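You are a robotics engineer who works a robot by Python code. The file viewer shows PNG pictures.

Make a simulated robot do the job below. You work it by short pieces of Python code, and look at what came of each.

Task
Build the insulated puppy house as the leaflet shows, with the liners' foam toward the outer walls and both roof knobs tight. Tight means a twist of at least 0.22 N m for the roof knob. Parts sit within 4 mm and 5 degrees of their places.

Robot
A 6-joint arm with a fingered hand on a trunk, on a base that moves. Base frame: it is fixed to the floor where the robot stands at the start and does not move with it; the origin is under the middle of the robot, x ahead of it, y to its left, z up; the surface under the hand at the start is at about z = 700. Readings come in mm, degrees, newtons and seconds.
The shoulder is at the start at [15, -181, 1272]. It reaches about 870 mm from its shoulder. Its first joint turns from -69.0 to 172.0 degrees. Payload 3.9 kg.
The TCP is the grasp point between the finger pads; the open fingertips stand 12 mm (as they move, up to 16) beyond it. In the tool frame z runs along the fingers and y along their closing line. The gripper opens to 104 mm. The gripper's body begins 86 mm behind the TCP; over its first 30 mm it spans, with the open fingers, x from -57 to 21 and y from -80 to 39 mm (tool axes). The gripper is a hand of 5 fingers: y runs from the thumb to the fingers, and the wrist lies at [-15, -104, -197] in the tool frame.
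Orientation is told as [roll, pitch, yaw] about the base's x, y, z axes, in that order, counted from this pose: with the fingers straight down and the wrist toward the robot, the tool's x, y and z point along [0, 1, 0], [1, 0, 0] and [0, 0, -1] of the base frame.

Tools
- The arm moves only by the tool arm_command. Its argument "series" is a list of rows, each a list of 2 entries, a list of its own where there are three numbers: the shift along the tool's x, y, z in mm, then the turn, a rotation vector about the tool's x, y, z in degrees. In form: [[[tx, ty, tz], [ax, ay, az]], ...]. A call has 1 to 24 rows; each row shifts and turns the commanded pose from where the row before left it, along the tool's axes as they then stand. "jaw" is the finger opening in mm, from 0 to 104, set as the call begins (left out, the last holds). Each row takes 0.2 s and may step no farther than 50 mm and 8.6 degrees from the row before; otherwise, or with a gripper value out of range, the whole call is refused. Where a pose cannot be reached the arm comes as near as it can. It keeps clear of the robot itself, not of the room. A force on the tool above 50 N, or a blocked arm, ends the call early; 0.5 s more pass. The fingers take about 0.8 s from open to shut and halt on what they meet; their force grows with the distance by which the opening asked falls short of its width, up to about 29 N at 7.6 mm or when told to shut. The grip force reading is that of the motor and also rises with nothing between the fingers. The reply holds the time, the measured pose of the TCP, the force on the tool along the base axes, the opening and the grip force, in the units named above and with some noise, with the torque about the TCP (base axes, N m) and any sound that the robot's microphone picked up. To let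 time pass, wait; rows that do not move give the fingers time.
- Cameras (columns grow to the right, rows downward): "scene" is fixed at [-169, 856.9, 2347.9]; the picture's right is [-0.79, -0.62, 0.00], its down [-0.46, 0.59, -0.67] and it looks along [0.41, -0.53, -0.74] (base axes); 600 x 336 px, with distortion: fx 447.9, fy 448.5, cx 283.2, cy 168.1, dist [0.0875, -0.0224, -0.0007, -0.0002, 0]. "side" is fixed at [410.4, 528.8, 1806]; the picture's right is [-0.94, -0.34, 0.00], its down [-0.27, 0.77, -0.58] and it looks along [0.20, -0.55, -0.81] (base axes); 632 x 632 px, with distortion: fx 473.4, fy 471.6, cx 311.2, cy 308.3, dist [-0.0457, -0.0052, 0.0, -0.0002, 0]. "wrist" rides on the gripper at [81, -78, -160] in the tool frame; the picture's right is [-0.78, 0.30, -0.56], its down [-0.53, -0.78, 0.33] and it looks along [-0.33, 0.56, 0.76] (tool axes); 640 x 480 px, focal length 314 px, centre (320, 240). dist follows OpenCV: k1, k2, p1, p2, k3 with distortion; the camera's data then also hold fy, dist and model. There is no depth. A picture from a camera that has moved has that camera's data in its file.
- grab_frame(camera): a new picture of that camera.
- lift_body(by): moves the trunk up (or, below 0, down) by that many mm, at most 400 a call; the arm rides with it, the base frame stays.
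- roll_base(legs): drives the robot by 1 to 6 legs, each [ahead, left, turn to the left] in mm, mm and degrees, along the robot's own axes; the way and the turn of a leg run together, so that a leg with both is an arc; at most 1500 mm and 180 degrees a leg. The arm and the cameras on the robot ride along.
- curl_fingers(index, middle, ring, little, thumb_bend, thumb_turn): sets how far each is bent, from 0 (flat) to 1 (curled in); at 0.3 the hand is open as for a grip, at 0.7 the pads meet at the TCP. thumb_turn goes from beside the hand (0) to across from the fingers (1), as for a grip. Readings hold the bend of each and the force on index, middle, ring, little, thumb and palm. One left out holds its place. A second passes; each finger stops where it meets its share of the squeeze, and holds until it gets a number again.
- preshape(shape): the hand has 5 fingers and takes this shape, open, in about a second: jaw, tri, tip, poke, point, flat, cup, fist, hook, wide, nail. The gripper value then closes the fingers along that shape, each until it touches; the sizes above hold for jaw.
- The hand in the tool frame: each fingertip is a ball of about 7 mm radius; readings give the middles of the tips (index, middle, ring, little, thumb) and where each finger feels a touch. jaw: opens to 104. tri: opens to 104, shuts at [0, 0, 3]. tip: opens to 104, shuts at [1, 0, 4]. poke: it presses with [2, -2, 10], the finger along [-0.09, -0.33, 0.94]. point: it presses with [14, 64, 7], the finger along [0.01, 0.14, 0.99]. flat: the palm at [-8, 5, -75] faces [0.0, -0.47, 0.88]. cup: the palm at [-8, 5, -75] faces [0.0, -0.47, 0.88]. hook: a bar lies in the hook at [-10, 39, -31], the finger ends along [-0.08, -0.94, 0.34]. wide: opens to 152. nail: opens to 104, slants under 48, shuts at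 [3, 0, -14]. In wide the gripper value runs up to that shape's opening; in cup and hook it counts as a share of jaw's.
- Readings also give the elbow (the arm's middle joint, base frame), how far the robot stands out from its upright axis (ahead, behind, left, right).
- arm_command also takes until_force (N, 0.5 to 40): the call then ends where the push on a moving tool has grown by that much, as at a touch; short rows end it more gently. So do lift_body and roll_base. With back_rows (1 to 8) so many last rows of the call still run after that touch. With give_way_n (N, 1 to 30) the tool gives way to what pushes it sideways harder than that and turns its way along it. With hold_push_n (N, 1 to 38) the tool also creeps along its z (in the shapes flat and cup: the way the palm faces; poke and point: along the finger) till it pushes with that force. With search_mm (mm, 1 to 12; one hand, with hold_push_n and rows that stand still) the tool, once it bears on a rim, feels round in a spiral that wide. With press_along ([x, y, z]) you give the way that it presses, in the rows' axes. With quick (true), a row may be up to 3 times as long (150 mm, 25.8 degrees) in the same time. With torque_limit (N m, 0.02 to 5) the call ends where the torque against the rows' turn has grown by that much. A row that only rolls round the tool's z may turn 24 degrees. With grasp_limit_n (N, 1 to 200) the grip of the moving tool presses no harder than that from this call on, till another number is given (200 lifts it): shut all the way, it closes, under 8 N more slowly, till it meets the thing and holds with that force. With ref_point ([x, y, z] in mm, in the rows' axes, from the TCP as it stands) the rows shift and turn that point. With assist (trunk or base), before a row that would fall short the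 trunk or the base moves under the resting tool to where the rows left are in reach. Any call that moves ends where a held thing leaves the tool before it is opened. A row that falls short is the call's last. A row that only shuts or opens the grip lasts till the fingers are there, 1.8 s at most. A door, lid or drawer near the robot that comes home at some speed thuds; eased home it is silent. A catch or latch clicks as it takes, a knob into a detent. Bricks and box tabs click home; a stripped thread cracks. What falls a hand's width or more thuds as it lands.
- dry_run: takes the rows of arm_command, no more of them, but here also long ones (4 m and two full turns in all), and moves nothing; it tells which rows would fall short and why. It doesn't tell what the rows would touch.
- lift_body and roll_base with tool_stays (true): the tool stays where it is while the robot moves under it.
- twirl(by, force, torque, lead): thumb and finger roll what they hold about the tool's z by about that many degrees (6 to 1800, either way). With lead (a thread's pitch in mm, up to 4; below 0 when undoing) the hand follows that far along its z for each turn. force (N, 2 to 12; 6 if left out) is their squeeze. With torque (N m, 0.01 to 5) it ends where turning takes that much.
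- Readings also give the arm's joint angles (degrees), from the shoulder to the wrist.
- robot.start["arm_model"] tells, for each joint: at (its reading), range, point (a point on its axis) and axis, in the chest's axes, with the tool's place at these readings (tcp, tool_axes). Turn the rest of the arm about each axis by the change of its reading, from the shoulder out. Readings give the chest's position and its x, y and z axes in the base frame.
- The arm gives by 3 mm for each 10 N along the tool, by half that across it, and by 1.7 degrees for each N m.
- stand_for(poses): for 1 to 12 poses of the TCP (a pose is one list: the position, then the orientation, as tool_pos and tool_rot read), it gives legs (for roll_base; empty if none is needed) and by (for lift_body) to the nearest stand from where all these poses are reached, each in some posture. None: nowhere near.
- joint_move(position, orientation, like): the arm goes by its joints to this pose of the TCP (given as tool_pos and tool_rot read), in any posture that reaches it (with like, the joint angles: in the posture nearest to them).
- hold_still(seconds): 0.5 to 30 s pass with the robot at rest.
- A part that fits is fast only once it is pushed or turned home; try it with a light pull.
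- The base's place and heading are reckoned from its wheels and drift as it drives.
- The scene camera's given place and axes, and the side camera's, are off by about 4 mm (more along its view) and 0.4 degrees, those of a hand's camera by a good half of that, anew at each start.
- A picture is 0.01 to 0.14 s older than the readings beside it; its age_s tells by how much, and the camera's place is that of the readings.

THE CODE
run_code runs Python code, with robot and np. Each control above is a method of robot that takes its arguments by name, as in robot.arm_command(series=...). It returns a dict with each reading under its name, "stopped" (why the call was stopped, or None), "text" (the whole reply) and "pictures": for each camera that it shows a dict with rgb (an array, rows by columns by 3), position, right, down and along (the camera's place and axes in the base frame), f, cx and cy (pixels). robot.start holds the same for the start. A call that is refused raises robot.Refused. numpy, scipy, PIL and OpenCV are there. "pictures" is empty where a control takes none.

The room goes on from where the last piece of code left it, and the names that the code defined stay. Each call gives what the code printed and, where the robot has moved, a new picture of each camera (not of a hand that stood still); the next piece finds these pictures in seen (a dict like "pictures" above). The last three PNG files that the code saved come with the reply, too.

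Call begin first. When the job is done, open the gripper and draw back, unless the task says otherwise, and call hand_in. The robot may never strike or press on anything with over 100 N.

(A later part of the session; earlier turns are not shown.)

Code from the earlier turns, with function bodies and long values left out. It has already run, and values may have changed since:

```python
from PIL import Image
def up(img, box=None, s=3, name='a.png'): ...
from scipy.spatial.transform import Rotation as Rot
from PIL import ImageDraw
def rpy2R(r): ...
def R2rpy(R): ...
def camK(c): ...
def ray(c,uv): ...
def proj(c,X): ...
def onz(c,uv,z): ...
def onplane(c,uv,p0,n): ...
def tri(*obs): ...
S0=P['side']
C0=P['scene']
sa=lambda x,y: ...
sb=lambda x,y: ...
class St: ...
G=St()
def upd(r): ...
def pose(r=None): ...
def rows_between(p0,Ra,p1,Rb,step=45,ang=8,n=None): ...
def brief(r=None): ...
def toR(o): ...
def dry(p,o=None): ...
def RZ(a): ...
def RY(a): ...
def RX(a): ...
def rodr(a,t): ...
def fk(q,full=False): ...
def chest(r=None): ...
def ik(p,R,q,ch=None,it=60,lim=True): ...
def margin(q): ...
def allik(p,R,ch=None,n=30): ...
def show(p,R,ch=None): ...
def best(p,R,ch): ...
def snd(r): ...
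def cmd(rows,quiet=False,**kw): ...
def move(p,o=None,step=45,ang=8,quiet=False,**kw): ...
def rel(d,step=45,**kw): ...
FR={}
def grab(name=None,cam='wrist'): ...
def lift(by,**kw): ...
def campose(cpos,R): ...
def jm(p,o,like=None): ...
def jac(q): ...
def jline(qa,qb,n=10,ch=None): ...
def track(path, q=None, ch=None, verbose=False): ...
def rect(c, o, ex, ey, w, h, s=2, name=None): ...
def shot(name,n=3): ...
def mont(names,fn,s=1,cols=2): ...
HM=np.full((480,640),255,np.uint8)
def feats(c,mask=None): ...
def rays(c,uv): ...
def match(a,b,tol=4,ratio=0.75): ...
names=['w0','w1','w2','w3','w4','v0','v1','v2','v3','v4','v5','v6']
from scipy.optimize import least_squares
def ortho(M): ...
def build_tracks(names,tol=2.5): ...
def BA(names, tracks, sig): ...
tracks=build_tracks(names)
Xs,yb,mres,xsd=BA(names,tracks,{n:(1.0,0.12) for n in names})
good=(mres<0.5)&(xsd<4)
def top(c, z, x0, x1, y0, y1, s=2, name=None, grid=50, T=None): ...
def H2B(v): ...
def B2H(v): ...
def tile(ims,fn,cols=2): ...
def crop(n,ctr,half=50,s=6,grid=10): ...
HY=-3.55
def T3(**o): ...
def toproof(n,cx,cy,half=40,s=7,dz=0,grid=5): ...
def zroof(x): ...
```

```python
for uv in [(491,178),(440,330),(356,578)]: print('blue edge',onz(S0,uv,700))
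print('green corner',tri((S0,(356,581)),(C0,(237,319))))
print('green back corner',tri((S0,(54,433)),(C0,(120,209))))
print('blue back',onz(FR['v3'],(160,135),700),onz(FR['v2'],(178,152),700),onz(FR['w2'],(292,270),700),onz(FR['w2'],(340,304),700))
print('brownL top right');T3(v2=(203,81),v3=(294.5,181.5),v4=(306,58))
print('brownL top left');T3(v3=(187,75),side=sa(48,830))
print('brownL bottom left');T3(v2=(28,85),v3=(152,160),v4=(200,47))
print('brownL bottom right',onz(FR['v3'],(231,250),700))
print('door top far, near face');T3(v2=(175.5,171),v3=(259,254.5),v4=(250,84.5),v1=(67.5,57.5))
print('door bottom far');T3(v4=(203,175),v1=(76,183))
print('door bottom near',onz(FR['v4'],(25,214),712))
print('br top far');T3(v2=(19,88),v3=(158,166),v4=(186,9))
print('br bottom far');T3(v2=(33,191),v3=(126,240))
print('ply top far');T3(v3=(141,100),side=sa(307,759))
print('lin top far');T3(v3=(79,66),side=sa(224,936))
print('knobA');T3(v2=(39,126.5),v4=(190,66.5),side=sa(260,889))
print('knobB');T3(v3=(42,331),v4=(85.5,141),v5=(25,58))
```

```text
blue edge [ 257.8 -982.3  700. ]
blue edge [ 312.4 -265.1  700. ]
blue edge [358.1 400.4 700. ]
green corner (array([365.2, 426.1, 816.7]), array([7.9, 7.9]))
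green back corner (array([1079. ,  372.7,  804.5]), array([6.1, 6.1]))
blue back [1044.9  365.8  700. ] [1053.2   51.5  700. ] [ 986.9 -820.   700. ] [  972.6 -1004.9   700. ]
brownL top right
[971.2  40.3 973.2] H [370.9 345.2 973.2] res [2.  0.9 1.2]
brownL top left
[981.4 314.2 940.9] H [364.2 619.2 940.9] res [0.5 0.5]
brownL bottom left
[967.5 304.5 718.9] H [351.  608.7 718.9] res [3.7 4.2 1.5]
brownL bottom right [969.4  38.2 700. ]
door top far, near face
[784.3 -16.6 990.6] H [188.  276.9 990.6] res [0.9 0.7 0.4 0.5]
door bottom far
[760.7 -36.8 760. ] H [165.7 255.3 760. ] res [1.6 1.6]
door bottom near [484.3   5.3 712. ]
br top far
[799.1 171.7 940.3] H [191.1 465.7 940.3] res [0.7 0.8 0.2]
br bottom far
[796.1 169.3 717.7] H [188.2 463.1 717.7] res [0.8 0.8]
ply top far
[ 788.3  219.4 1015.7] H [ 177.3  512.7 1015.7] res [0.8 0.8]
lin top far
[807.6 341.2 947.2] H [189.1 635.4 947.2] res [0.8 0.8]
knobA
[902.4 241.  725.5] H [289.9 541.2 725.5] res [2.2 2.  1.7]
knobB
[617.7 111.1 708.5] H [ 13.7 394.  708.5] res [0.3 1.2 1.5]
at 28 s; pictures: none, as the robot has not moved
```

```python
G.D=np.zeros(3)   # world = RZ(D[2]) @ odo + (D[0],D[1])
def o2w(p): return RZ(G.D[2])@np.array(p,float)+np.array([G.D[0],G.D[1],0])
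def w2o(p): return RZ(-G.D[2])@(np.array(p,float)-np.array([G.D[0],G.D[1],0]))
def pose(r=None):
    r=r or G.r
    return o2w(r['tool_pos']), RZ(G.D[2])@rpy2R(r['tool_rot'])
def chest(r=None):
    r=r or G.r
    return o2w(r['chest position']),RZ(G.D[2])@np.array(r['chest axes'],float).T
def basepose():
    b=G.r['robot x, y, heading'];p=o2w([b[0],b[1],0]);return np.array([p[0],p[1],b[2]+G.D[2]])
def brief(r=None):
    r=r or G.r;p,R=pose(r)
    print('t',r.get('time_s'),'pos',p,'H',B2H(p),'rot',R2rpy(R),'F',r['wrist_force'],'M',r['moment'],'open',r['opening'],'gf',r['grasp_force'],'ff',r['finger forces'],'J',np.round(r['joint angles']).astype(int),'| stop:',r['stopped'])
def snd(r):
    for l in r['text'].split('\n'):
        k=l.split(':')[0].strip()
        if k not in ('time_s','tool_pos','tool_rot','wrist_force','moment','opening','grasp_force','shape','bend','finger forces','fingertips','joint angles','elbow','trunk travel left (down, up)','robot x, y, heading','stands out','chest position','chest axes',"joints allow a turn about the tool's z of") and l.strip(): print('   >>',l)
def jm(p,o,like=None):
    R=RZ(-G.D[2])@toR(o)
    kw={} if like is None else {'like':[float(x) for x in like]}
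    r=upd(robot.joint_move(position=[float(x) for x in w2o(p)],orientation=[float(x) for x in R2rpy(R)],**kw));brief(r);snd(r);return r
def setcam(c):
    p,Rc=c['odo'];c['position']=o2w(p);c['right'],c['down'],c['along']=Rc@RZ(G.D[2]).T
    c['raw']=(c['position'].copy(),np.array([c['right'],c['down'],c['along']]))
    c['tool']=pose(c['r']);c['cx']=319.5;c['cy']=239.5
def shot(name,n=3,settle=True):
    if settle: upd(robot.hold_still(seconds=0.5))
    cs=[robot.grab_frame(camera='wrist') for i in range(n)]
    upd(cs[-1])
    c=dict(cs[-1]['pictures']['wrist'])
    c['rgb']=np.mean([x['pictures']['wrist']['rgb'].astype(float) for x in cs],0).round().astype(np.uint8)
    ps=np.mean([x['pictures']['wrist']['position'] for x in cs],0)
    Rc=ortho(np.mean([[x['pictures']['wrist'][k] for k in ('right','down','along')] for x in cs],0))
    c['odo']=(ps,Rc);c['r']={k:v for k,v in G.r.items() if k!='pictures'};setcam(c)
    FR[name]=c; return c
def setmap(Xs,tracks,good):
    G.MX=np.array([Xs[k] for k in np.where(good)[0] for a,u in tracks[k][1]])
    G.MD=np.array([FR[a]['de'][u] for k in np.where(good)[0] for a,u in tracks[k][1]])
    G.MI=np.array([k for k in np.where(good)[0] for a,u in tracks[k][1]])
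setmap(Xs,tracks,good)
def mapmatch(c,gate=25):
    feats(c)
    K,d,Rc,p=camK(c);Y=(G.MX-p)@Rc.T;uv=313.6*Y[:,:2]/np.maximum(Y[:,2:],1e-3)+[319.5,239.5]
    vis=np.where((Y[:,2]>50)&(uv[:,0]>-gate)&(uv[:,0]<640+gate)&(uv[:,1]>-gate)&(uv[:,1]<480+gate))[0]
    if len(vis)==0: return np.zeros((0,3)),np.zeros((0,2))
    Dm=2-2*c['de']@G.MD[vis].T
    near=np.linalg.norm(c['kp'][:,None]-uv[vis][None],axis=2)<gate
    Dm=np.where(near,Dm,9);j=Dm.argmin(1);b=Dm.min(1)
    other=np.where(np.linalg.norm(G.MX[vis][j][:,None]-G.MX[vis][None],axis=2)>4,Dm,9).min(1)
    ok=(b<0.16)&(b<0.6*other)
    return G.MX[vis][j[ok]],c['kp'][ok]
def reloc(ns,gate=25,apply=True):
    if isinstance(ns,str): ns=[ns]
    for n in ns: setcam(FR[n])
    obs=[(FR[n],)+mapmatch(FR[n],gate) for n in ns]
    c0=np.mean([FR[n]['position'] for n in ns],0)
    def res(x,prior=True):
        out=[]
        for c,X,uv in obs:
            K,d,Rc,p=camK(c);Rz=RZ(x[2]);p2=Rz@(p-c0)+c0+[x[0],x[1],0]
            Y=(X-p2)@(Rc@Rz.T).T;out.append((313.6*Y[:,:2]/Y[:,2:]+[319.5,239.5]-uv).ravel())
        return np.concatenate(out)
    if sum(len(o[1]) for o in obs)<6: print('reloc: too few');return None
    s=least_squares(res,np.zeros(3),loss='cauchy',f_scale=3.0);s=least_squares(res,s.x,loss='cauchy',f_scale=0.8)
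    rn=np.linalg.norm(res(s.x).reshape(-1,2),axis=1)
    print('reloc n',len(rn),'inl',(rn<1.5).sum(),'med %.2f'%np.median(rn),'shift at cam',s.x[:2],'yaw %.2f'%s.x[2])
    if apply and (rn<1.5).sum()>=8:
        Rz=RZ(s.x[2]);t=Rz@(np.array([G.D[0],G.D[1],0])-c0)+c0+[s.x[0],s.x[1],0]
        G.D=np.array([t[0],t[1],G.D[2]+s.x[2]])
        for n in ns: setcam(FR[n])
        print('D',G.D.round(2).tolist(),'base',basepose())
    return s.x
def drive(x,y,h,**kw):
    b=basepose();dh=(h-b[2]+180)%360-180
    d=RZ(-b[2])@np.array([x-b[0],y-b[1],0])
    legs=[]
    if np.linalg.norm(d)>1: legs.append([float(d[0]),float(d[1]),0])
    if abs(dh)>0.2: legs.append([0,0,float(dh)])
    if not legs: return G.r
    r=upd(robot.roll_base(legs=legs,**kw));brief(r);snd(r);print('base',basepose());return r
shot('t0');reloc('t0',apply=False)
move([600,-400,1200],[0,-3,0])
drive(0,450,0)
shot('u0');reloc('u0')
```

```text
reloc n 197 inl 180 med 0.30 shift at cam [-0.  -0.6] yaw 0.02
t 29.5 pos [ 597.6 -399.9 1200.7] H [  25.3 -117.3 1200.7] rot [-0.1 -2.9 -0.3] F [-0.8, 0.1, -0.1] M [0.03, 0.0, 0.0] open 103.6 gf 0.0 ff [0.0, 0.0, 0.0, 0.0, 0.0, 0.0] J [ 52  26   0  84  26 -96  -2] | stop: None
t 32.8 pos [ 601.8   69.7 1197.3] H [   0.5  351.7 1197.3] rot [-0.  -2.7  0.3] F [0.7, 0.4, 1.0] M [-0.03, -0.01, 0.0] open 103.6 gf 0.1 ff [0.0, 0.1, 0.0, 0.1, 0.0, 0.0] J [ 52  26   0  85  25 -97  -2] | stop: None
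base [ -2.3 464.8   0.5]
reloc n 53 inl 50 med 0.46 shift at cam [  2.6 -13. ] yaw -0.30
D [1.86, -10.3, -0.3] base [  2.  454.5   0.2]
at 33 s; pictures: scene, wrist, side
```

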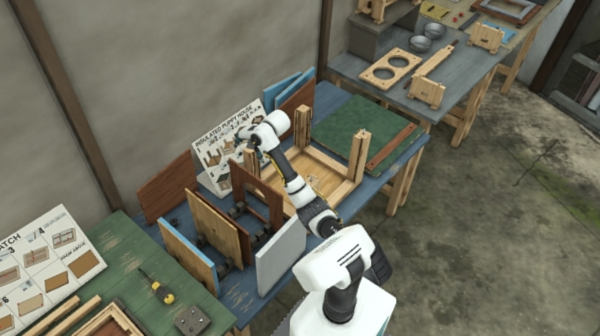

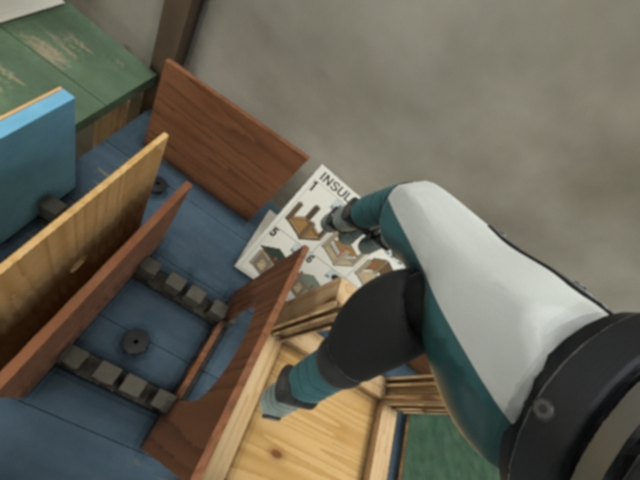

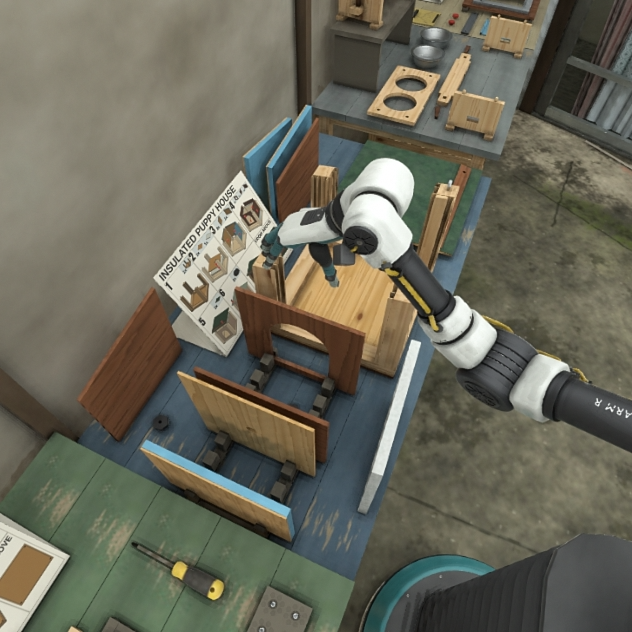

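```python
views=[([620,220,1190],[0,-3,0]),([620,330,1170],[0,-5,0]),([700,200,1180],[0,-8,15]),([560,60,1180],[0,0,30])]
ok,mm,md,_=track(views,verbose=True)
if ok and mm>3:
    for i,(p,o) in enumerate(views):
        move(p,o,quiet=True); shot('u%d'%(i+1)); reloc('u%d'%(i+1),apply=False)
    drive(-200,455,0)
    shot('u5');reloc('u5')
    move([400,200,1180],[0,0,0]);shot('u6');reloc('u6',apply=False)
    move([400,0,1180],[0,0,0]);shot('u7');reloc('u7',apply=False)
    mont(['u1','u2','u3','u4'],'a.png');mont(['u5','u6','u7'],'b.png')
```

```text
[ 620.  220. 1190.] q [  51.1   -0.     0.    90.4   -0.5 -101.2   -0.1] ok True marg 13 det 1.14 el [ 292.5  267.  1164. ] wr [ 505.4  204.9 1381.5]
    [ 620.  330. 1170.] q [ 47.4 -17.5   0.   89.  -17.9 -94.2   0.2] ok True marg 5 det 1.14 el [ 268.6  366.3 1158. ] wr [ 498.8  314.9 1357.4]
    [ 700.  200. 1180.] q [ 59.7   6.7   0.   68.4  16.6 -84.6 -14.3] ok True marg 5 det 1.14 el [ 315.7  228.2 1208.6] wr [ 577.5  151.5 1360.8]
    [ 560.   60. 1180.] q [  47.8   35.3    0.    88.6   52.6 -102.9  -21.6] ok True marg 5 det 0.94 el [ 237.6   75.3 1188.6] wr [ 477.1   -5.3 1377.2]
reloc n 8 inl 6 med 0.72 shift at cam [-3.8 -0.4] yaw 0.08
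reloc: too few
reloc n 45 inl 45 med 0.34 shift at cam [-1.3  0.6] yaw -0.10
reloc n 36 inl 31 med 0.36 shift at cam [-1.4  2.6] yaw -0.08
t 44.2 pos [ 352.7   59.2 1182.6] H [-247.5  325.8 1182.6] rot [ 0.   0.2 30.3] F [0.3, 0.1, 0.5] M [-0.01, 0.02, -0.05] open 103.6 gf 0.0 ff [0.0, 0.0, 0.1, 0.0, 0.1, 0.1] J [  49   35    0   86   52 -103  -23] | stop: None
base [-206.   456.8    0.5]
reloc: too few
t 46.1 pos [ 397.8  202.2 1177.9] H [-211.4  471.4 1177.9] rot [ 0.2  0.  -0.1] F [-0.4, 0.3, -0.5] M [-0.01, 0.01, 0.0] open 103.6 gf 0.2 ff [0.0, 0.1, 0.0, 0.1, 0.0, 0.0] J [  50    4    0   91    4 -104    0] | stop: None
reloc n 27 inl 27 med 0.36 shift at cam [ 3.1 -3.1] yaw -0.22
t 48.3 pos [ 403.    -1.3 1181.4] H [-193.6  268.5 1181.4] rot [-0.1 -0.1 -0.3] F [-0.6, 0.5, 0.1] M [0.0, -0.02, -0.01] open 103.6 gf 0.1 ff [0.1, 0.0, 0.1, 0.0, 0.0, 0.0] J [ 56  30   0  72  28 -93  -9] | stop: None
reloc n 121 inl 120 med 0.29 shift at cam [ 0.5 -1.1] yaw -0.23
at 49 s; pictures: scene, wrist, side, a.png, b.png
```

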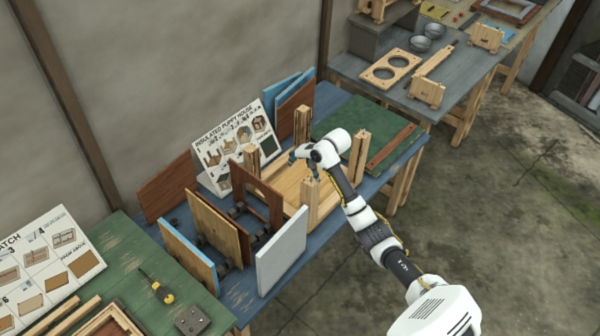

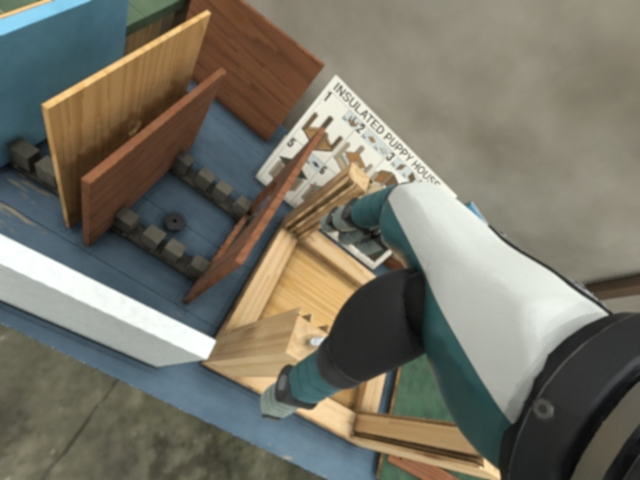

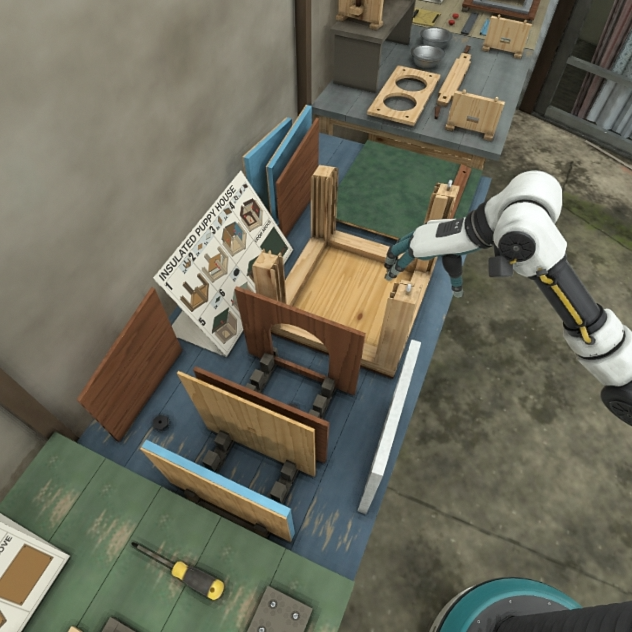

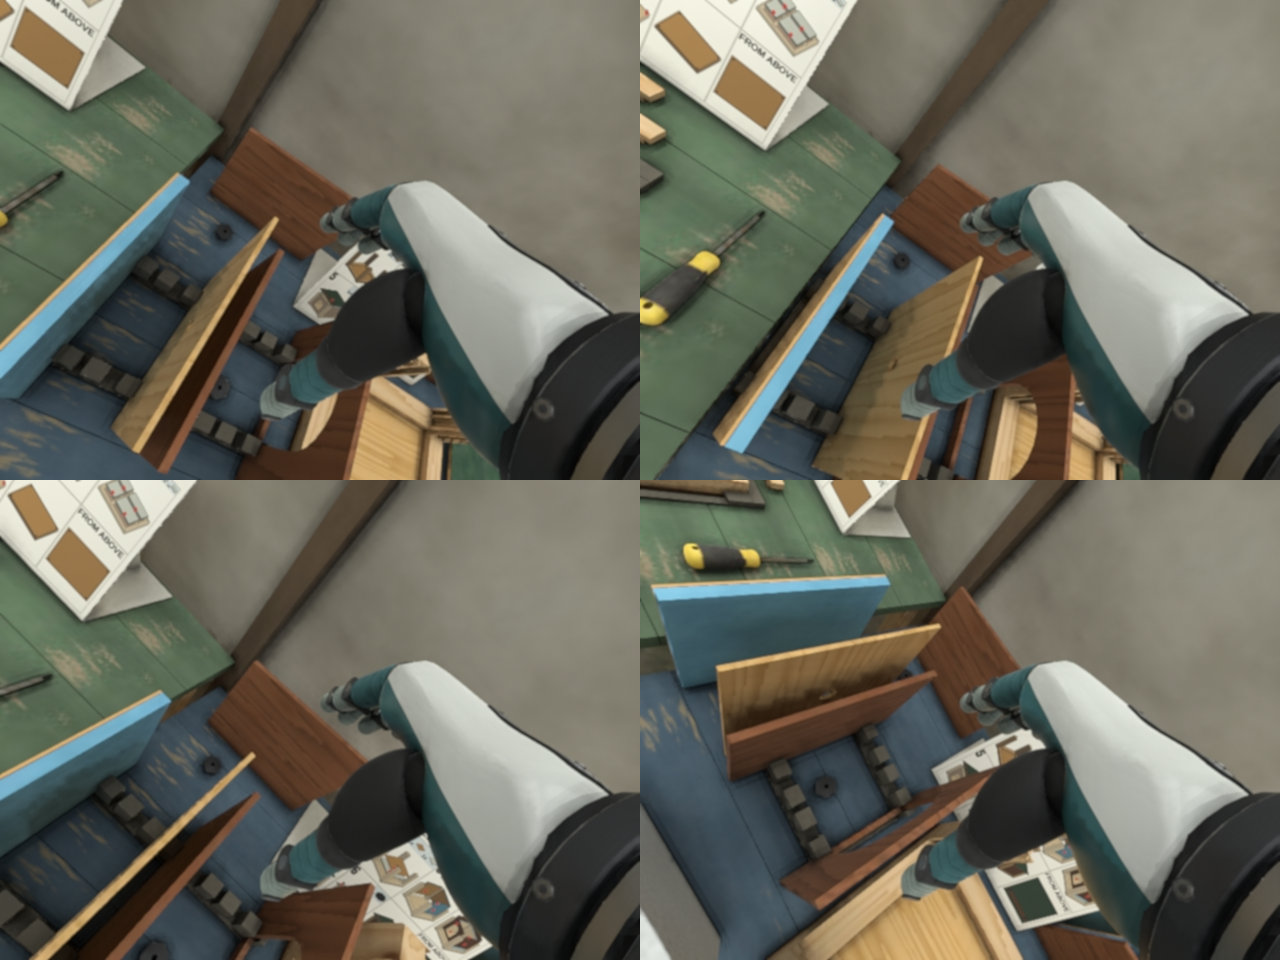

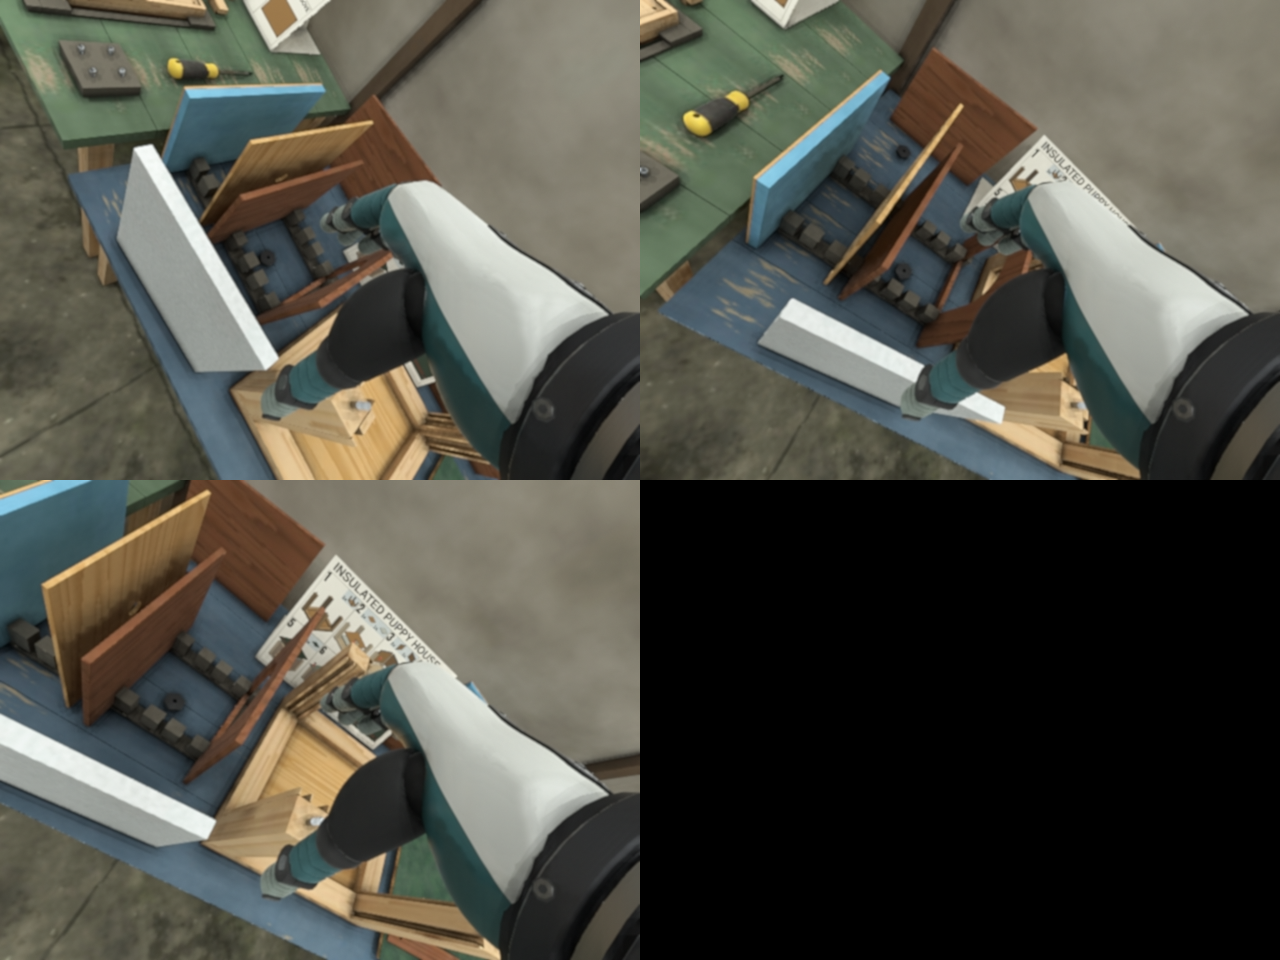

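```python
reloc(['u5','u6','u7'])
un=['u%d'%i for i in range(8)]
SIG={n:(1.0,0.12) for n in names};SIG.update({n:(3.0,0.2) for n in un})
names=names+un
tracks=build_tracks(names,3.5)
Xs,yb,mres,xsd=BA(names,tracks,SIG)
good=(mres<0.6)&(xsd<5);setmap(Xs,tracks,good);print(good.sum())
def corners(spec,fn,half=14,s=9,cols=6):
    ims=[]
    for n,uv in spec: ims.append(crop(n,uv,half,s,grid=5))
    tile(ims,fn,cols)
corners([('u5',(145,148)),('u5',(270,365)),('u5',(120,238)),('u5',(196,370)),('u6',(157,302)),('u6',(362,412)),('u6',(120,343)),('u7',(211,350)),('u7',(160,366)),
 ('u5',(252,141)),('u5',(370,122)),('u6',(320,105)),('u6',(232,221)),('u7',(45,103)),('u7',(208,12)),('u4',(80,186)),('u4',(298,146)),('u1',(274,219)),('u1',(135,448)),('u0',(165,135)),('u7',(70,226)),('u4',(84,270)),('u2',(339,258)),('u3',(252,275))],'a.png')
```

```text
reloc n 151 inl 150 med 0.34 shift at cam [ 0.8 -1.5] yaw -0.20
D [2.12, -10.78, -0.5] base [-204.   457.     0.3]
median res 0.1931568123337109 n 4498 pts 842
mount [0.2 0.2 0.1] [-0.0, 0.06, 0.03] sd [1.3 1.2 1.5] [0.09, 0.09, 0.09]
  w0 [-0.1  0.1  0.7] [0.08, 0.02, 0.04]
  w1 [-0.4  0.1  0.3] [0.04, -0.08, 0.1]
  w2 [-0.1  0.1 -0.4] [-0.03, -0.01, -0.05]
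  w3 [-1.1 -0.4  0.5] [0.01, -0.03, -0.06]
  w4 [ 0.5 -0.2 -0.5] [-0.03, 0.06, -0.0]
  v0 [ 0.8 -0.   0.5] [0.01, 0.03, -0.04]
  v1 [-0.1  0.1  0.5] [-0.01, -0.05, -0.03]
  v2 [ 0.2  0.4 -0. ] [0.07, -0.07, 0.04]
  v3 [0.3 0.6 0.1] [-0.05, 0.08, -0.05]
  v4 [ 0.1 -0.2 -0.4] [0.0, -0.04, 0.04]
  v5 [ 0.5 -0.5 -0.2] [0.03, -0.05, -0.01]
  v6 [-0.2  0.1 -0.1] [-0.01, 0.03, 0.0]
  u0 [-0.7  0.3 -0.9] [0.02, 0.1, -0.08]
  u1 [-0.4 -0.3 -1.2] [-0.17, 0.0, -0.04]
  u2 [-0.7 -0.9 -1.4] [-0.06, 0.1, -0.01]
  u3 [-1.8 -0.4 -2.4] [-0.07, 0.09, 0.05]
  u4 [-1.7 -0.7 -0.7] [-0.04, -0.02, 0.02]
  u5 [ 1.  -0.1 -0.9] [-0.06, 0.01, 0.04]
  u6 [1.3 0.3 0. ] [0.03, -0.01, 0.07]
  u7 [-0.7  0.3 -0.1] [0.01, 0.03, 0.0]
689
at 49 s; pictures: a.png
```

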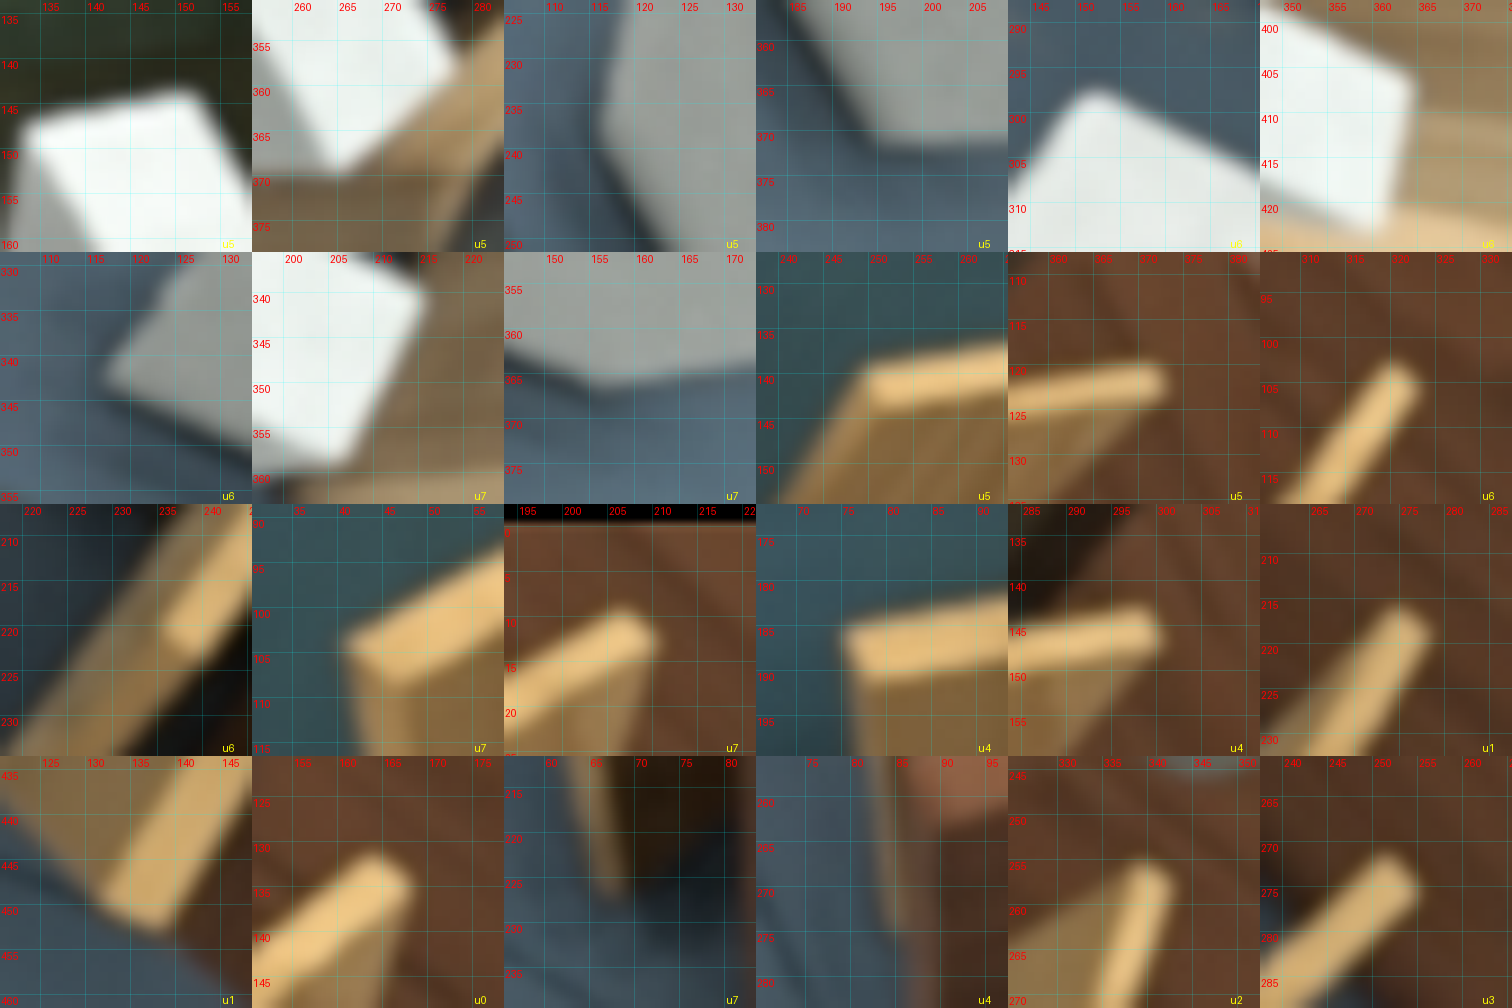

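```python
print('foam');f1=T3(u5=(152,143.5),u6=(151.5,296.8));f2=T3(u5=(278.8,358),u6=(365.3,406),u7=(216.3,339.8));f3=T3(u5=(264.5,370.5),u6=(361.3,423.8),u7=(206,359.5))
f4=T3(u5=(116.5,238),u6=(117,342.8));f5=T3(u5=(194.5,371.5),u7=(157,366.8))
print('ply');p1=T3(u5=(249,139.5),u6=(235,220.8),u7=(41,103.5),u4=(75.2,185.2),u1=(131,450));p2=T3(u5=(251,144),u6=(239.5,223.8),u7=(46.5,108.8),u4=(78,191.5),u1=(138.5,453.5))
p3=T3(u5=(371.5,119),u6=(320,102.6),u7=(207.5,9),u4=(298.8,142.8),u1=(275,215.8),u0=(163.3,131.2),u2=(339,255),u3=(251.8,271.2))
p4=T3(u5=(373.2,122.5),u6=(323.6,105.8),u7=(210.5,13),u4=(301,147.5),u1=(278.8,218.6),u0=(167.8,135),u2=(342.8,257.8),u3=(255.5,275.8))
print(onz(FR['u7'],(66,227),716))
from scipy.ndimage import map_coordinates, gaussian_filter
def pverts(m):
    L,t,h1,h2=m['d']
    V=np.array([[-L/2,s*t/2,0] for s in(-1,1)]+[[L/2,s*t/2,0] for s in(-1,1)]+[[L/2,s*t/2,h2] for s in(-1,1)]+[[-L/2,s*t/2,h1] for s in(-1,1)])
    return m['p']+V@m['R'].T
FACES=[(0,2,4,6),(1,3,5,7),(0,1,3,2),(2,3,5,4),(4,5,7,6),(6,7,1,0)]
EDG={}
for fi,f in enumerate(FACES):
    for k in range(4): EDG.setdefault(tuple(sorted((f[k],f[(k+1)%4]))),[]).append(fi)
def planes(V):
    c=V.mean(0);N=[];D=[]
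    for f in FACES:
        n=np.cross(V[f[1]]-V[f[0]],V[f[2]]-V[f[0]]);n/=np.linalg.norm(n)
        if n@(V[f[0]]-c)<0:n=-n
        N.append(n);D.append(n@V[f[0]])
    return np.array(N),np.array(D)
def occluded(cp,X,V,grow=1.5):
    N,D=planes(V);D=D+grow
    a=N@cp-D;b=(X-cp)@N.T
    with np.errstate(all='ignore'): t=-a/b
    t0=np.where(b<0,t,-np.inf).max(1);t1=np.where(b>0,t,np.inf).min(1)
    return (t0<t1)&(t0<1)&(t1>0)
def pj(c,X):
    if 'dist' in c: return proj(c,X)
    K,d,Rc,p=camK(c);Y=(X-p)@Rc.T;return K[0,0]*Y[:,:2]/Y[:,2:]+[K[0,2],K[1,2]]
def vis_edges(c,V):
    N,D=planes(V);fr=(N@c['position']-D)>0
    return [(e,fr[fs].sum()) for e,fs in EDG.items() if fr[fs].any()]
def edge_obs(c,m,occ,rad,mask,thr=4,skip=()):
    V=pverts(m);out=[]
    if 'sm' not in c: c['sm']=gaussian_filter(c['rgb'].astype(float),(0.6,0.6,0))
    Hh,Ww=c['rgb'].shape[:2];K,d,Rc,p=camK(c)
    for e,nf in vis_edges(c,V):
        if e in skip: continue
        a,b=V[e[0]],V[e[1]];Ln=np.linalg.norm(b-a)
        s=np.linspace(.04,.96,int(Ln/6)) if Ln>40 else np.array([.35,.5,.65])
        X=a+s[:,None]*(b-a);k=((X-p)@Rc[2])>30;s=s[k];X=X[k]
        if len(s)==0: continue
        uv=pj(c,X);tg=pj(c,X+(b-a)/Ln)-uv;tg/=np.linalg.norm(tg,axis=1,keepdims=True);n=tg[:,::-1]*[1,-1]
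        k=(uv[:,0]>rad+1)&(uv[:,0]<Ww-rad-2)&(uv[:,1]>rad+1)&(uv[:,1]<Hh-rad-2)
        if mask is not None: k&=mask[np.clip(uv[:,1],0,Hh-1).astype(int),np.clip(uv[:,0],0,Ww-1).astype(int)]>0
        for o in occ: k&=~occluded(p,X,o)
        ts=np.arange(-rad-1,rad+1.01,.25)
        for i in np.where(k)[0]:
            pts=uv[i]+ts[:,None]*n[i]
            pr=np.mean([[map_coordinates(c['sm'][...,ch],(pts+w*tg[i])[:,::-1].T,order=1) for ch in range(3)] for w in ((-1.5,0,1.5) if Ln>40 else (0,))],0).T
            g=np.linalg.norm(pr[4:]-pr[:-4],axis=1);tt=ts[2:-2]
            mx=[j for j in range(1,len(g)-1) if g[j]>=g[j-1] and g[j]>g[j+1] and g[j]>thr and g[j]>0.25*g.max()]
            if not mx: continue
            j=min(mx,key=lambda j:abs(tt[j])-0.5*rad*g[j]/g.max())
            w=np.clip(g[max(0,j-4):j+5]-0.6*g[j],0,None);t=(w*tt[max(0,j-4):j+5]).sum()/w.sum()
            out.append((e[0],e[1],s[i],*(uv[i]+t*n[i]),*n[i],min(1,g[j]/15)))
    return np.array(out)
def fitpanel(m,cams,occ=(),free='xyzabcLthH',rads=(4,3,2,1.5),mask=True,eqh=False,skip=(),prior=None,verbose=True):
    m={k:np.array(v,float) for k,v in m.items()};keys='xyzabcLthH';fi=[keys.index(k) for k in free]
    def app(x):
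        y=np.zeros(10);y[fi]=x
        if eqh:y[9]=y[8]
        return {'p':m['p']+m['R']@y[:3],'R':m['R']@Rot.from_rotvec(y[3:6]/200).as_matrix(),'d':m['d']+y[6:]}
    cs=[FR[n] if isinstance(n,str) else n for n in cams]
    for rad in rads:
        ob=[(c,edge_obs(c,m,occ,rad,(c.get('mask',HM) if mask and 'dist' not in c else None),skip=skip)) for c in cs];ob=[(c,o) for c,o in ob if len(o)]
        def res(x):
            V=pverts(app(x));r=[]
            for c,o in ob:
                a=V[o[:,0].astype(int)];b=V[o[:,1].astype(int)]
                r.append(((pj(c,a+o[:,2:3]*(b-a))-o[:,3:5])*o[:,5:7]).sum(1)*o[:,7])
            return np.concatenate(r+[x*0.03])
        s=least_squares(res,np.zeros(len(fi)),loss='cauchy',f_scale=0.5)
        m=app(s.x)
    if verbose:
        r=s.fun[:-len(fi)];sd=0.5*np.sqrt(np.diag(np.linalg.inv(s.jac.T@s.jac)))
        print('fit n',len(r),'med %.2f'%np.median(np.abs(r)),'p',m['p'],'rpy',Rot.from_matrix(m['R']).as_euler('xyz',degrees=True).round(2).tolist(),'d',m['d'],'sd',dict(zip(free,sd.round(1).tolist())))
    return m
def overlay(n,ms,s=2,box=None,col=(255,0,0),alledges=False):
    c=FR[n] if isinstance(n,str) else n
    im=Image.fromarray(c['rgb']);im=im.resize((int(im.width*s),int(im.height*s)),Image.BICUBIC);d=ImageDraw.Draw(im,'RGBA')
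    K,_,Rc,p=camK(c)
    for m in ms:
        V=pverts(m)
        for e,nf in (vis_edges(c,V) if not alledges else [(e,1) for e in EDG]):
            X=V[e[0]]+np.linspace(0,1,20)[:,None]*(V[e[1]]-V[e[0]]);X=X[(X-p)@Rc[2]>20]
            if len(X)>1: d.line([tuple(x) for x in (pj(c,X)+.5)*s],fill=col+(170,))
    if box: im=im.crop([int(b*s) for b in box])
    return im
def mk(a,b,z0,t,h1,h2):
    a=np.array(a,float);b=np.array(b,float);v=b-a
    return {'p':np.array([*(a+b)[:2]/2,z0]),'R':RZ(np.degrees(np.arctan2(v[1],v[0]))),'d':np.array([np.linalg.norm(v[:2]),t,h1,h2],float)}
M={}
M['foam']=mk((f2+f3)/2,f1+(f3-f2)/2,700,20,298,298)
M['foam']=fitpanel(M['foam'],['u5','u6','u7','u4'],eqh=True,free='xyzabcLth')
M['ply']=mk((p1+p2)/2,(p3+p4)/2,716,6,298,298)
M['ply']['R']=M['ply']['R']@RX(0)
tile([overlay('u5',M.values(),1.3),overlay('u6',M.values(),1.3),overlay('u7',M.values(),1.3),overlay('u1',M.values(),1.3)],'a.png')
```

```text
foam
[ 397.8  275.1 1002.1] H [-215.8  544.  1002.1] res [0.2 0.2]
[ 392.7   -6.6 1002. ] H [-203.5  262.6 1002. ] res [0.3 0.2 0. ]
[ 372.2   -6.5 1001. ] H [-224.   261.4 1001. ] res [0.5 0.5 0.2]
[377.7 275.6 703.7] H [-236.   543.3  703.7] res [0.3 0.3]
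[373.5  -7.9 690.2] H [-222.6  260.1  690.2] res [1. 1.]
ply
[ 511.7  245.6 1013.9] H [-100.3  521.7 1013.9] res [0.4 0.7 1.  0.2 0. ]
[ 510.9  239.3 1013.7] H [-100.8  515.3 1013.7] res [0.3 0.1 0.2 0.1 0.4]
[ 792.4  224.3 1014.7] H [ 181.1  517.8 1014.7] res [1.  0.4 1.3 0.1 0.5 0.7 0.7 0.1]
[ 791.6  217.3 1014.5] H [ 180.8  510.8 1014.5] res [0.6 0.7 0.5 0.9 0.8 1.2 0.2 0.2]
[509.2 235.7 716. ]
fit n 687 med 0.16 p [384.9 135.  701.8] rpy [0.02, -0.1, 88.94] d [281.5  20.  300.3 300.3] sd {'x': 0.1, 'y': 0.1, 'z': 0.6, 'a': 0.1, 'b': 0.1, 'c': 0.1, 'L': 0.2, 't': 0.1, 'h': 0.6}
at 49 s; pictures: a.png
```

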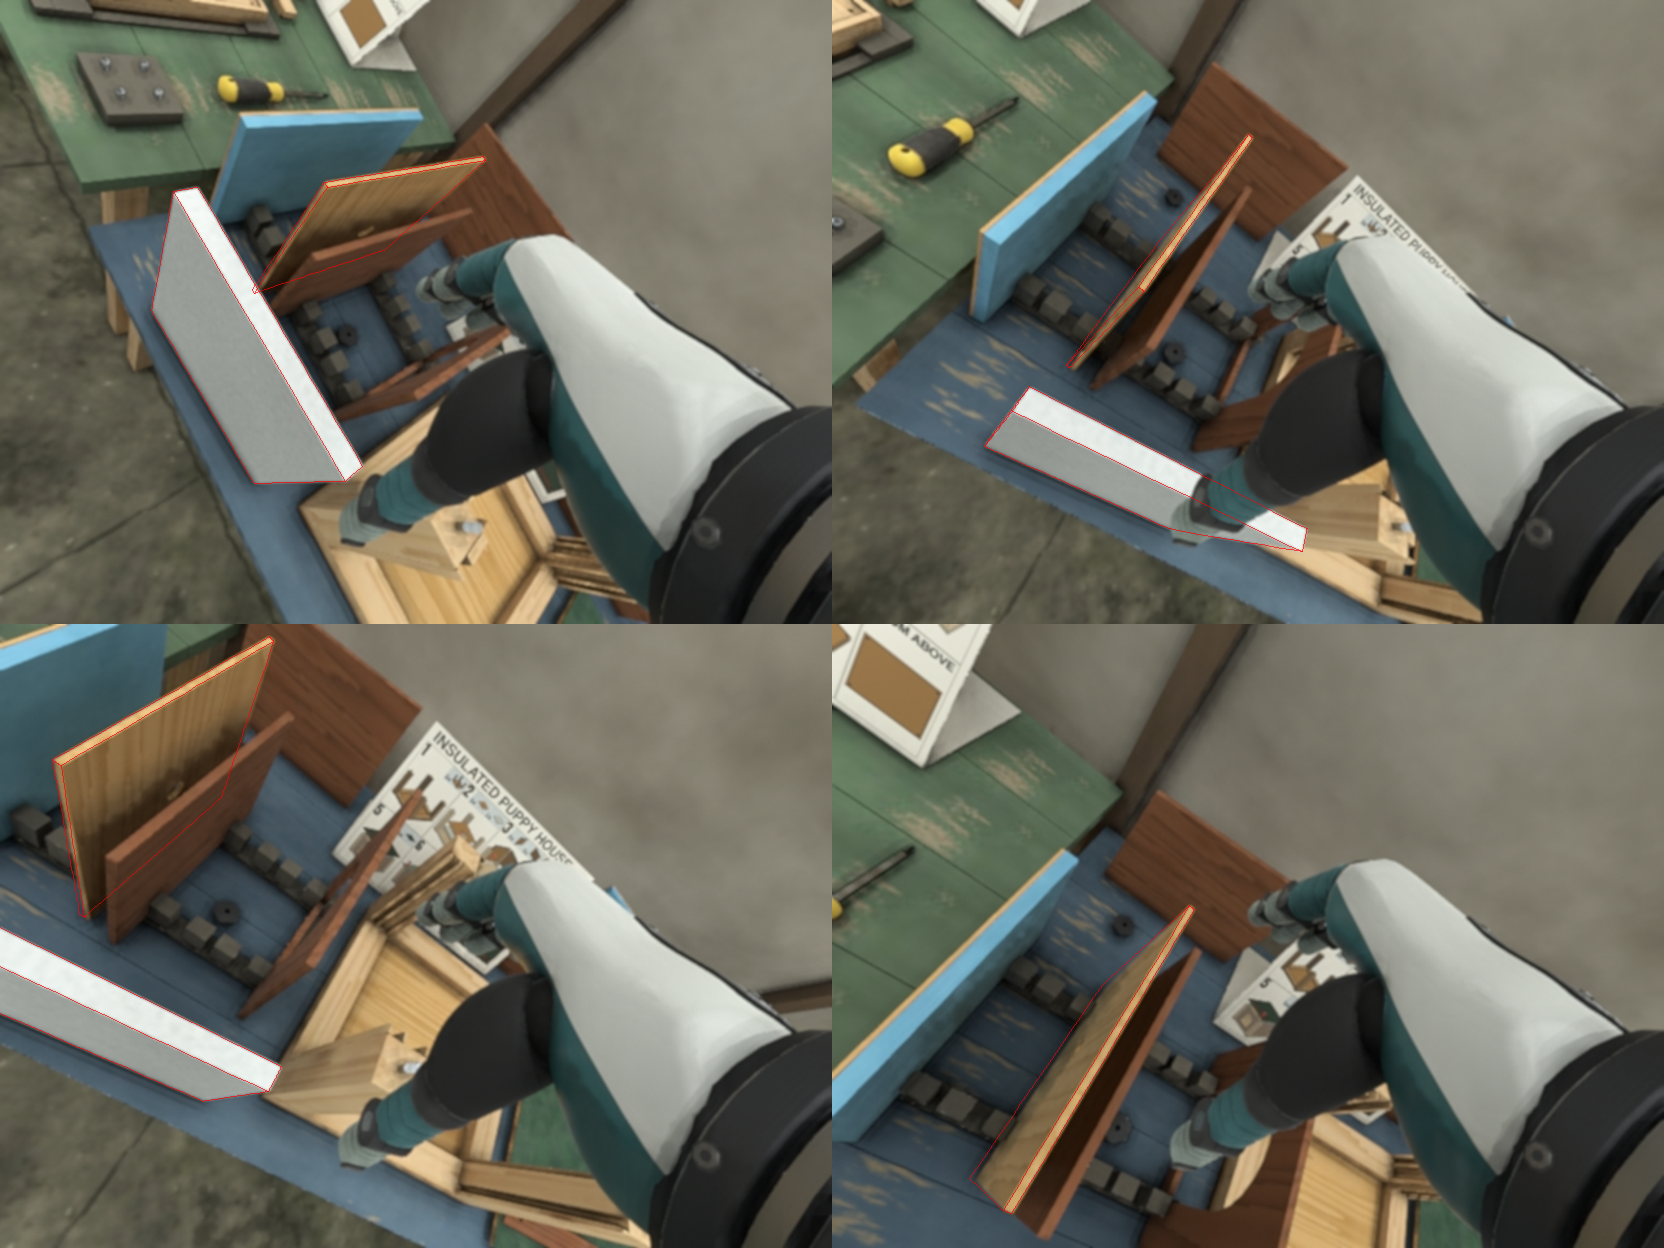

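```python
def hbox(x0,x1,y0,y1,z0,h1,h2=None):
    return {'p':H2B([(x0+x1)/2,(y0+y1)/2,z0]),'R':RZ(HY),'d':np.array([x1-x0,y1-y0,h1-z0,(h1 if h2 is None else h2)-z0],float)}
def posts(rib=True):
    out=[]
    for sx in(-1,1):
        for sy in(-1,1):
            xs=sorted([sx*(132.5 if rib else 144),sx*189.5]);ys=sorted([sy*(141.5 if rib else 153.3),sy*199])
            out.append(hbox(xs[0],xs[1],ys[0],ys[1],746,zroof(xs[0]),zroof(xs[1])))
    return out
POC=[pverts(m) for m in posts()]
notop=[e for e in EDG if not(e[0]>=4 and e[1]>=4)]
well=fitpanel(hbox(-141,141,-151,151,720,746),['v4','v5','w1','v1','w0','v6','v0','v2','w2'],POC,free='xyzcLt',skip=notop,rads=(2,1.5,1.5));print(B2H(well['p']))
outer=fitpanel(hbox(-191,191,-201,201,720,746),['v4','v5','w1','v1','w0','v6','v0','v2','w2'],POC,free='xyzcLt',skip=notop,rads=(2,1.5,1.5));print(B2H(outer['p']))
M['ply']['p'][1]-=5;M['ply']['R']=M['ply']['R']@RX(-1)
M['br']=mk([497,199],[799,176],716,9,225,225)
M['door']=mk([484,9],[784,-12],716,9,275,275)
M['lin']=mk([508,372],[808,350],716,20,230,230)
M['bL']=mk([967,39],[978,318],700,9,273,240)
M['bR']=mk([856,-427],[837,-710],700,9,237,273)
M['l2']=mk([905.5,-484],[885,-767],700,20,237,273)
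M['l3']=mk([961,-456],[934,-733],700,20,273,240)
vs={'ply':un+['v3'],'br':un+['v3','v4','v2'],'door':un+['v1','v2','v3','v4','v5'],'lin':un+['v3'],'bL':un+['v0','v1','v2','v3','v4'],'bR':['v6','w2','w1','w0','v0','v1','v4','w4','w3'],'l2':['v6','w2','w1','w0','v0','w4','w3'],'l3':['v6','w2','w1','w0','v0','w4','w3']}
for k in vs:
    print(k,end=' ')
    rect_=k in('ply','br','door','lin')
    M[k]=fitpanel(M[k],vs[k],POC+[pverts(M[j]) for j in M if j!=k],eqh=rect_,free='xyzabcLth' if rect_ else 'xyacLthH',rads=(5,4,3,2,1.5))
tile([overlay('u4',M.values(),1.3),overlay('u6',M.values(),1.3),overlay('u7',M.values(),1.3),overlay('v6',M.values(),2.6,(140,40,460,280))],'a.png')
```

```text
fit n 1097 med 0.17 p [ 579.5 -281.2  720.7] rpy [0.0, 0.0, -3.76] d [282.9 303.3  26.   26. ] sd {'x': 0.0, 'y': 0.0, 'z': 0.2, 'c': 0.1, 'L': 0.1, 't': 0.1}
[ -0.1   0.  720.7]
fit n 943 med 0.08 p [ 579.8 -281.1  720.6] rpy [0.0, 0.0, -3.86] d [381.  401.2  26.   26. ] sd {'x': 0.1, 'y': 0.0, 'z': 0.2, 'c': 0.1, 'L': 0.1, 't': 0.1}
[  0.2   0.2 720.6]
ply fit n 1682 med 0.18 p [651.2 224.6 713.6] rpy [-1.33, -0.02, -4.37] d [280.9   6.8 300.6 300.6] sd {'x': 0.1, 'y': 0.1, 'z': 0.7, 'a': 0.1, 'b': 0.1, 'c': 0.1, 'L': 0.2, 't': 0.0, 'h': 0.7}
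br fit n 1713 med 0.15 p [647.6 185.1 713.4] rpy [0.05, 0.01, -4.4] d [299.9  10.3 229.5 229.5] sd {'x': 0.1, 'y': 0.1, 'z': 0.6, 'a': 0.1, 'b': 0.1, 'c': 0.1, 'L': 0.1, 't': 0.1, 'h': 0.6}
door fit n 1771 med 0.21 p [633.2  -2.6 715.7] rpy [-0.06, 0.01, -4.42] d [300.    9.8 277.1 277.1] sd {'x': 0.1, 'y': 0.1, 'z': 0.4, 'a': 0.1, 'b': 0.1, 'c': 0.1, 'L': 0.1, 't': 0.1, 'h': 0.4}
lin fit n 1399 med 0.14 p [661.9 363.5 713.6] rpy [0.1, -0.01, -4.38] d [301.3  20.5 231.9 231.9] sd {'x': 0.1, 'y': 0.1, 'z': 0.4, 'a': 0.1, 'b': 0.1, 'c': 0.1, 'L': 0.2, 't': 0.1, 'h': 0.4}
bL fit n 2206 med 0.18 p [975.4 177.3 700. ] rpy [0.38, 0.01, 85.42] d [281.8   9.2 275.9 236.1] sd {'x': 0.1, 'y': 0.1, 'a': 0.2, 'c': 0.2, 'L': 0.1, 't': 0.1, 'h': 0.2, 'H': 0.3}
bR fit n 1249 med 0.17 p [ 844.6 -567.   700. ] rpy [-0.29, -0.0, -94.22] d [280.3  10.7 236.7 274.4] sd {'x': 0.1, 'y': 0.1, 'a': 0.2, 'c': 0.2, 'L': 0.2, 't': 0.1, 'h': 0.2, 'H': 0.3}
l2 fit n 508 med 0.11 p [ 894.  -624.3  700. ] rpy [-0.22, -0.0, -94.33] d [281.6  22.1 236.5 275.2] sd {'x': 0.2, 'y': 1.4, 'a': 1.1, 'c': 0.5, 'L': 0.5, 't': 0.2, 'h': 0.3, 'H': 0.5}
l3 fit n 703 med 0.16 p [ 946.4 -596.6  700. ] rpy [-1.03, 0.0, -95.02] d [281.8  20.9 275.1 237.6] sd {'x': 0.6, 'y': 0.9, 'a': 0.6, 'c': 0.9, 'L': 1.2, 't': 0.2, 'h': 0.4, 'H': 0.7}
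at 49 s; pictures: a.png
```

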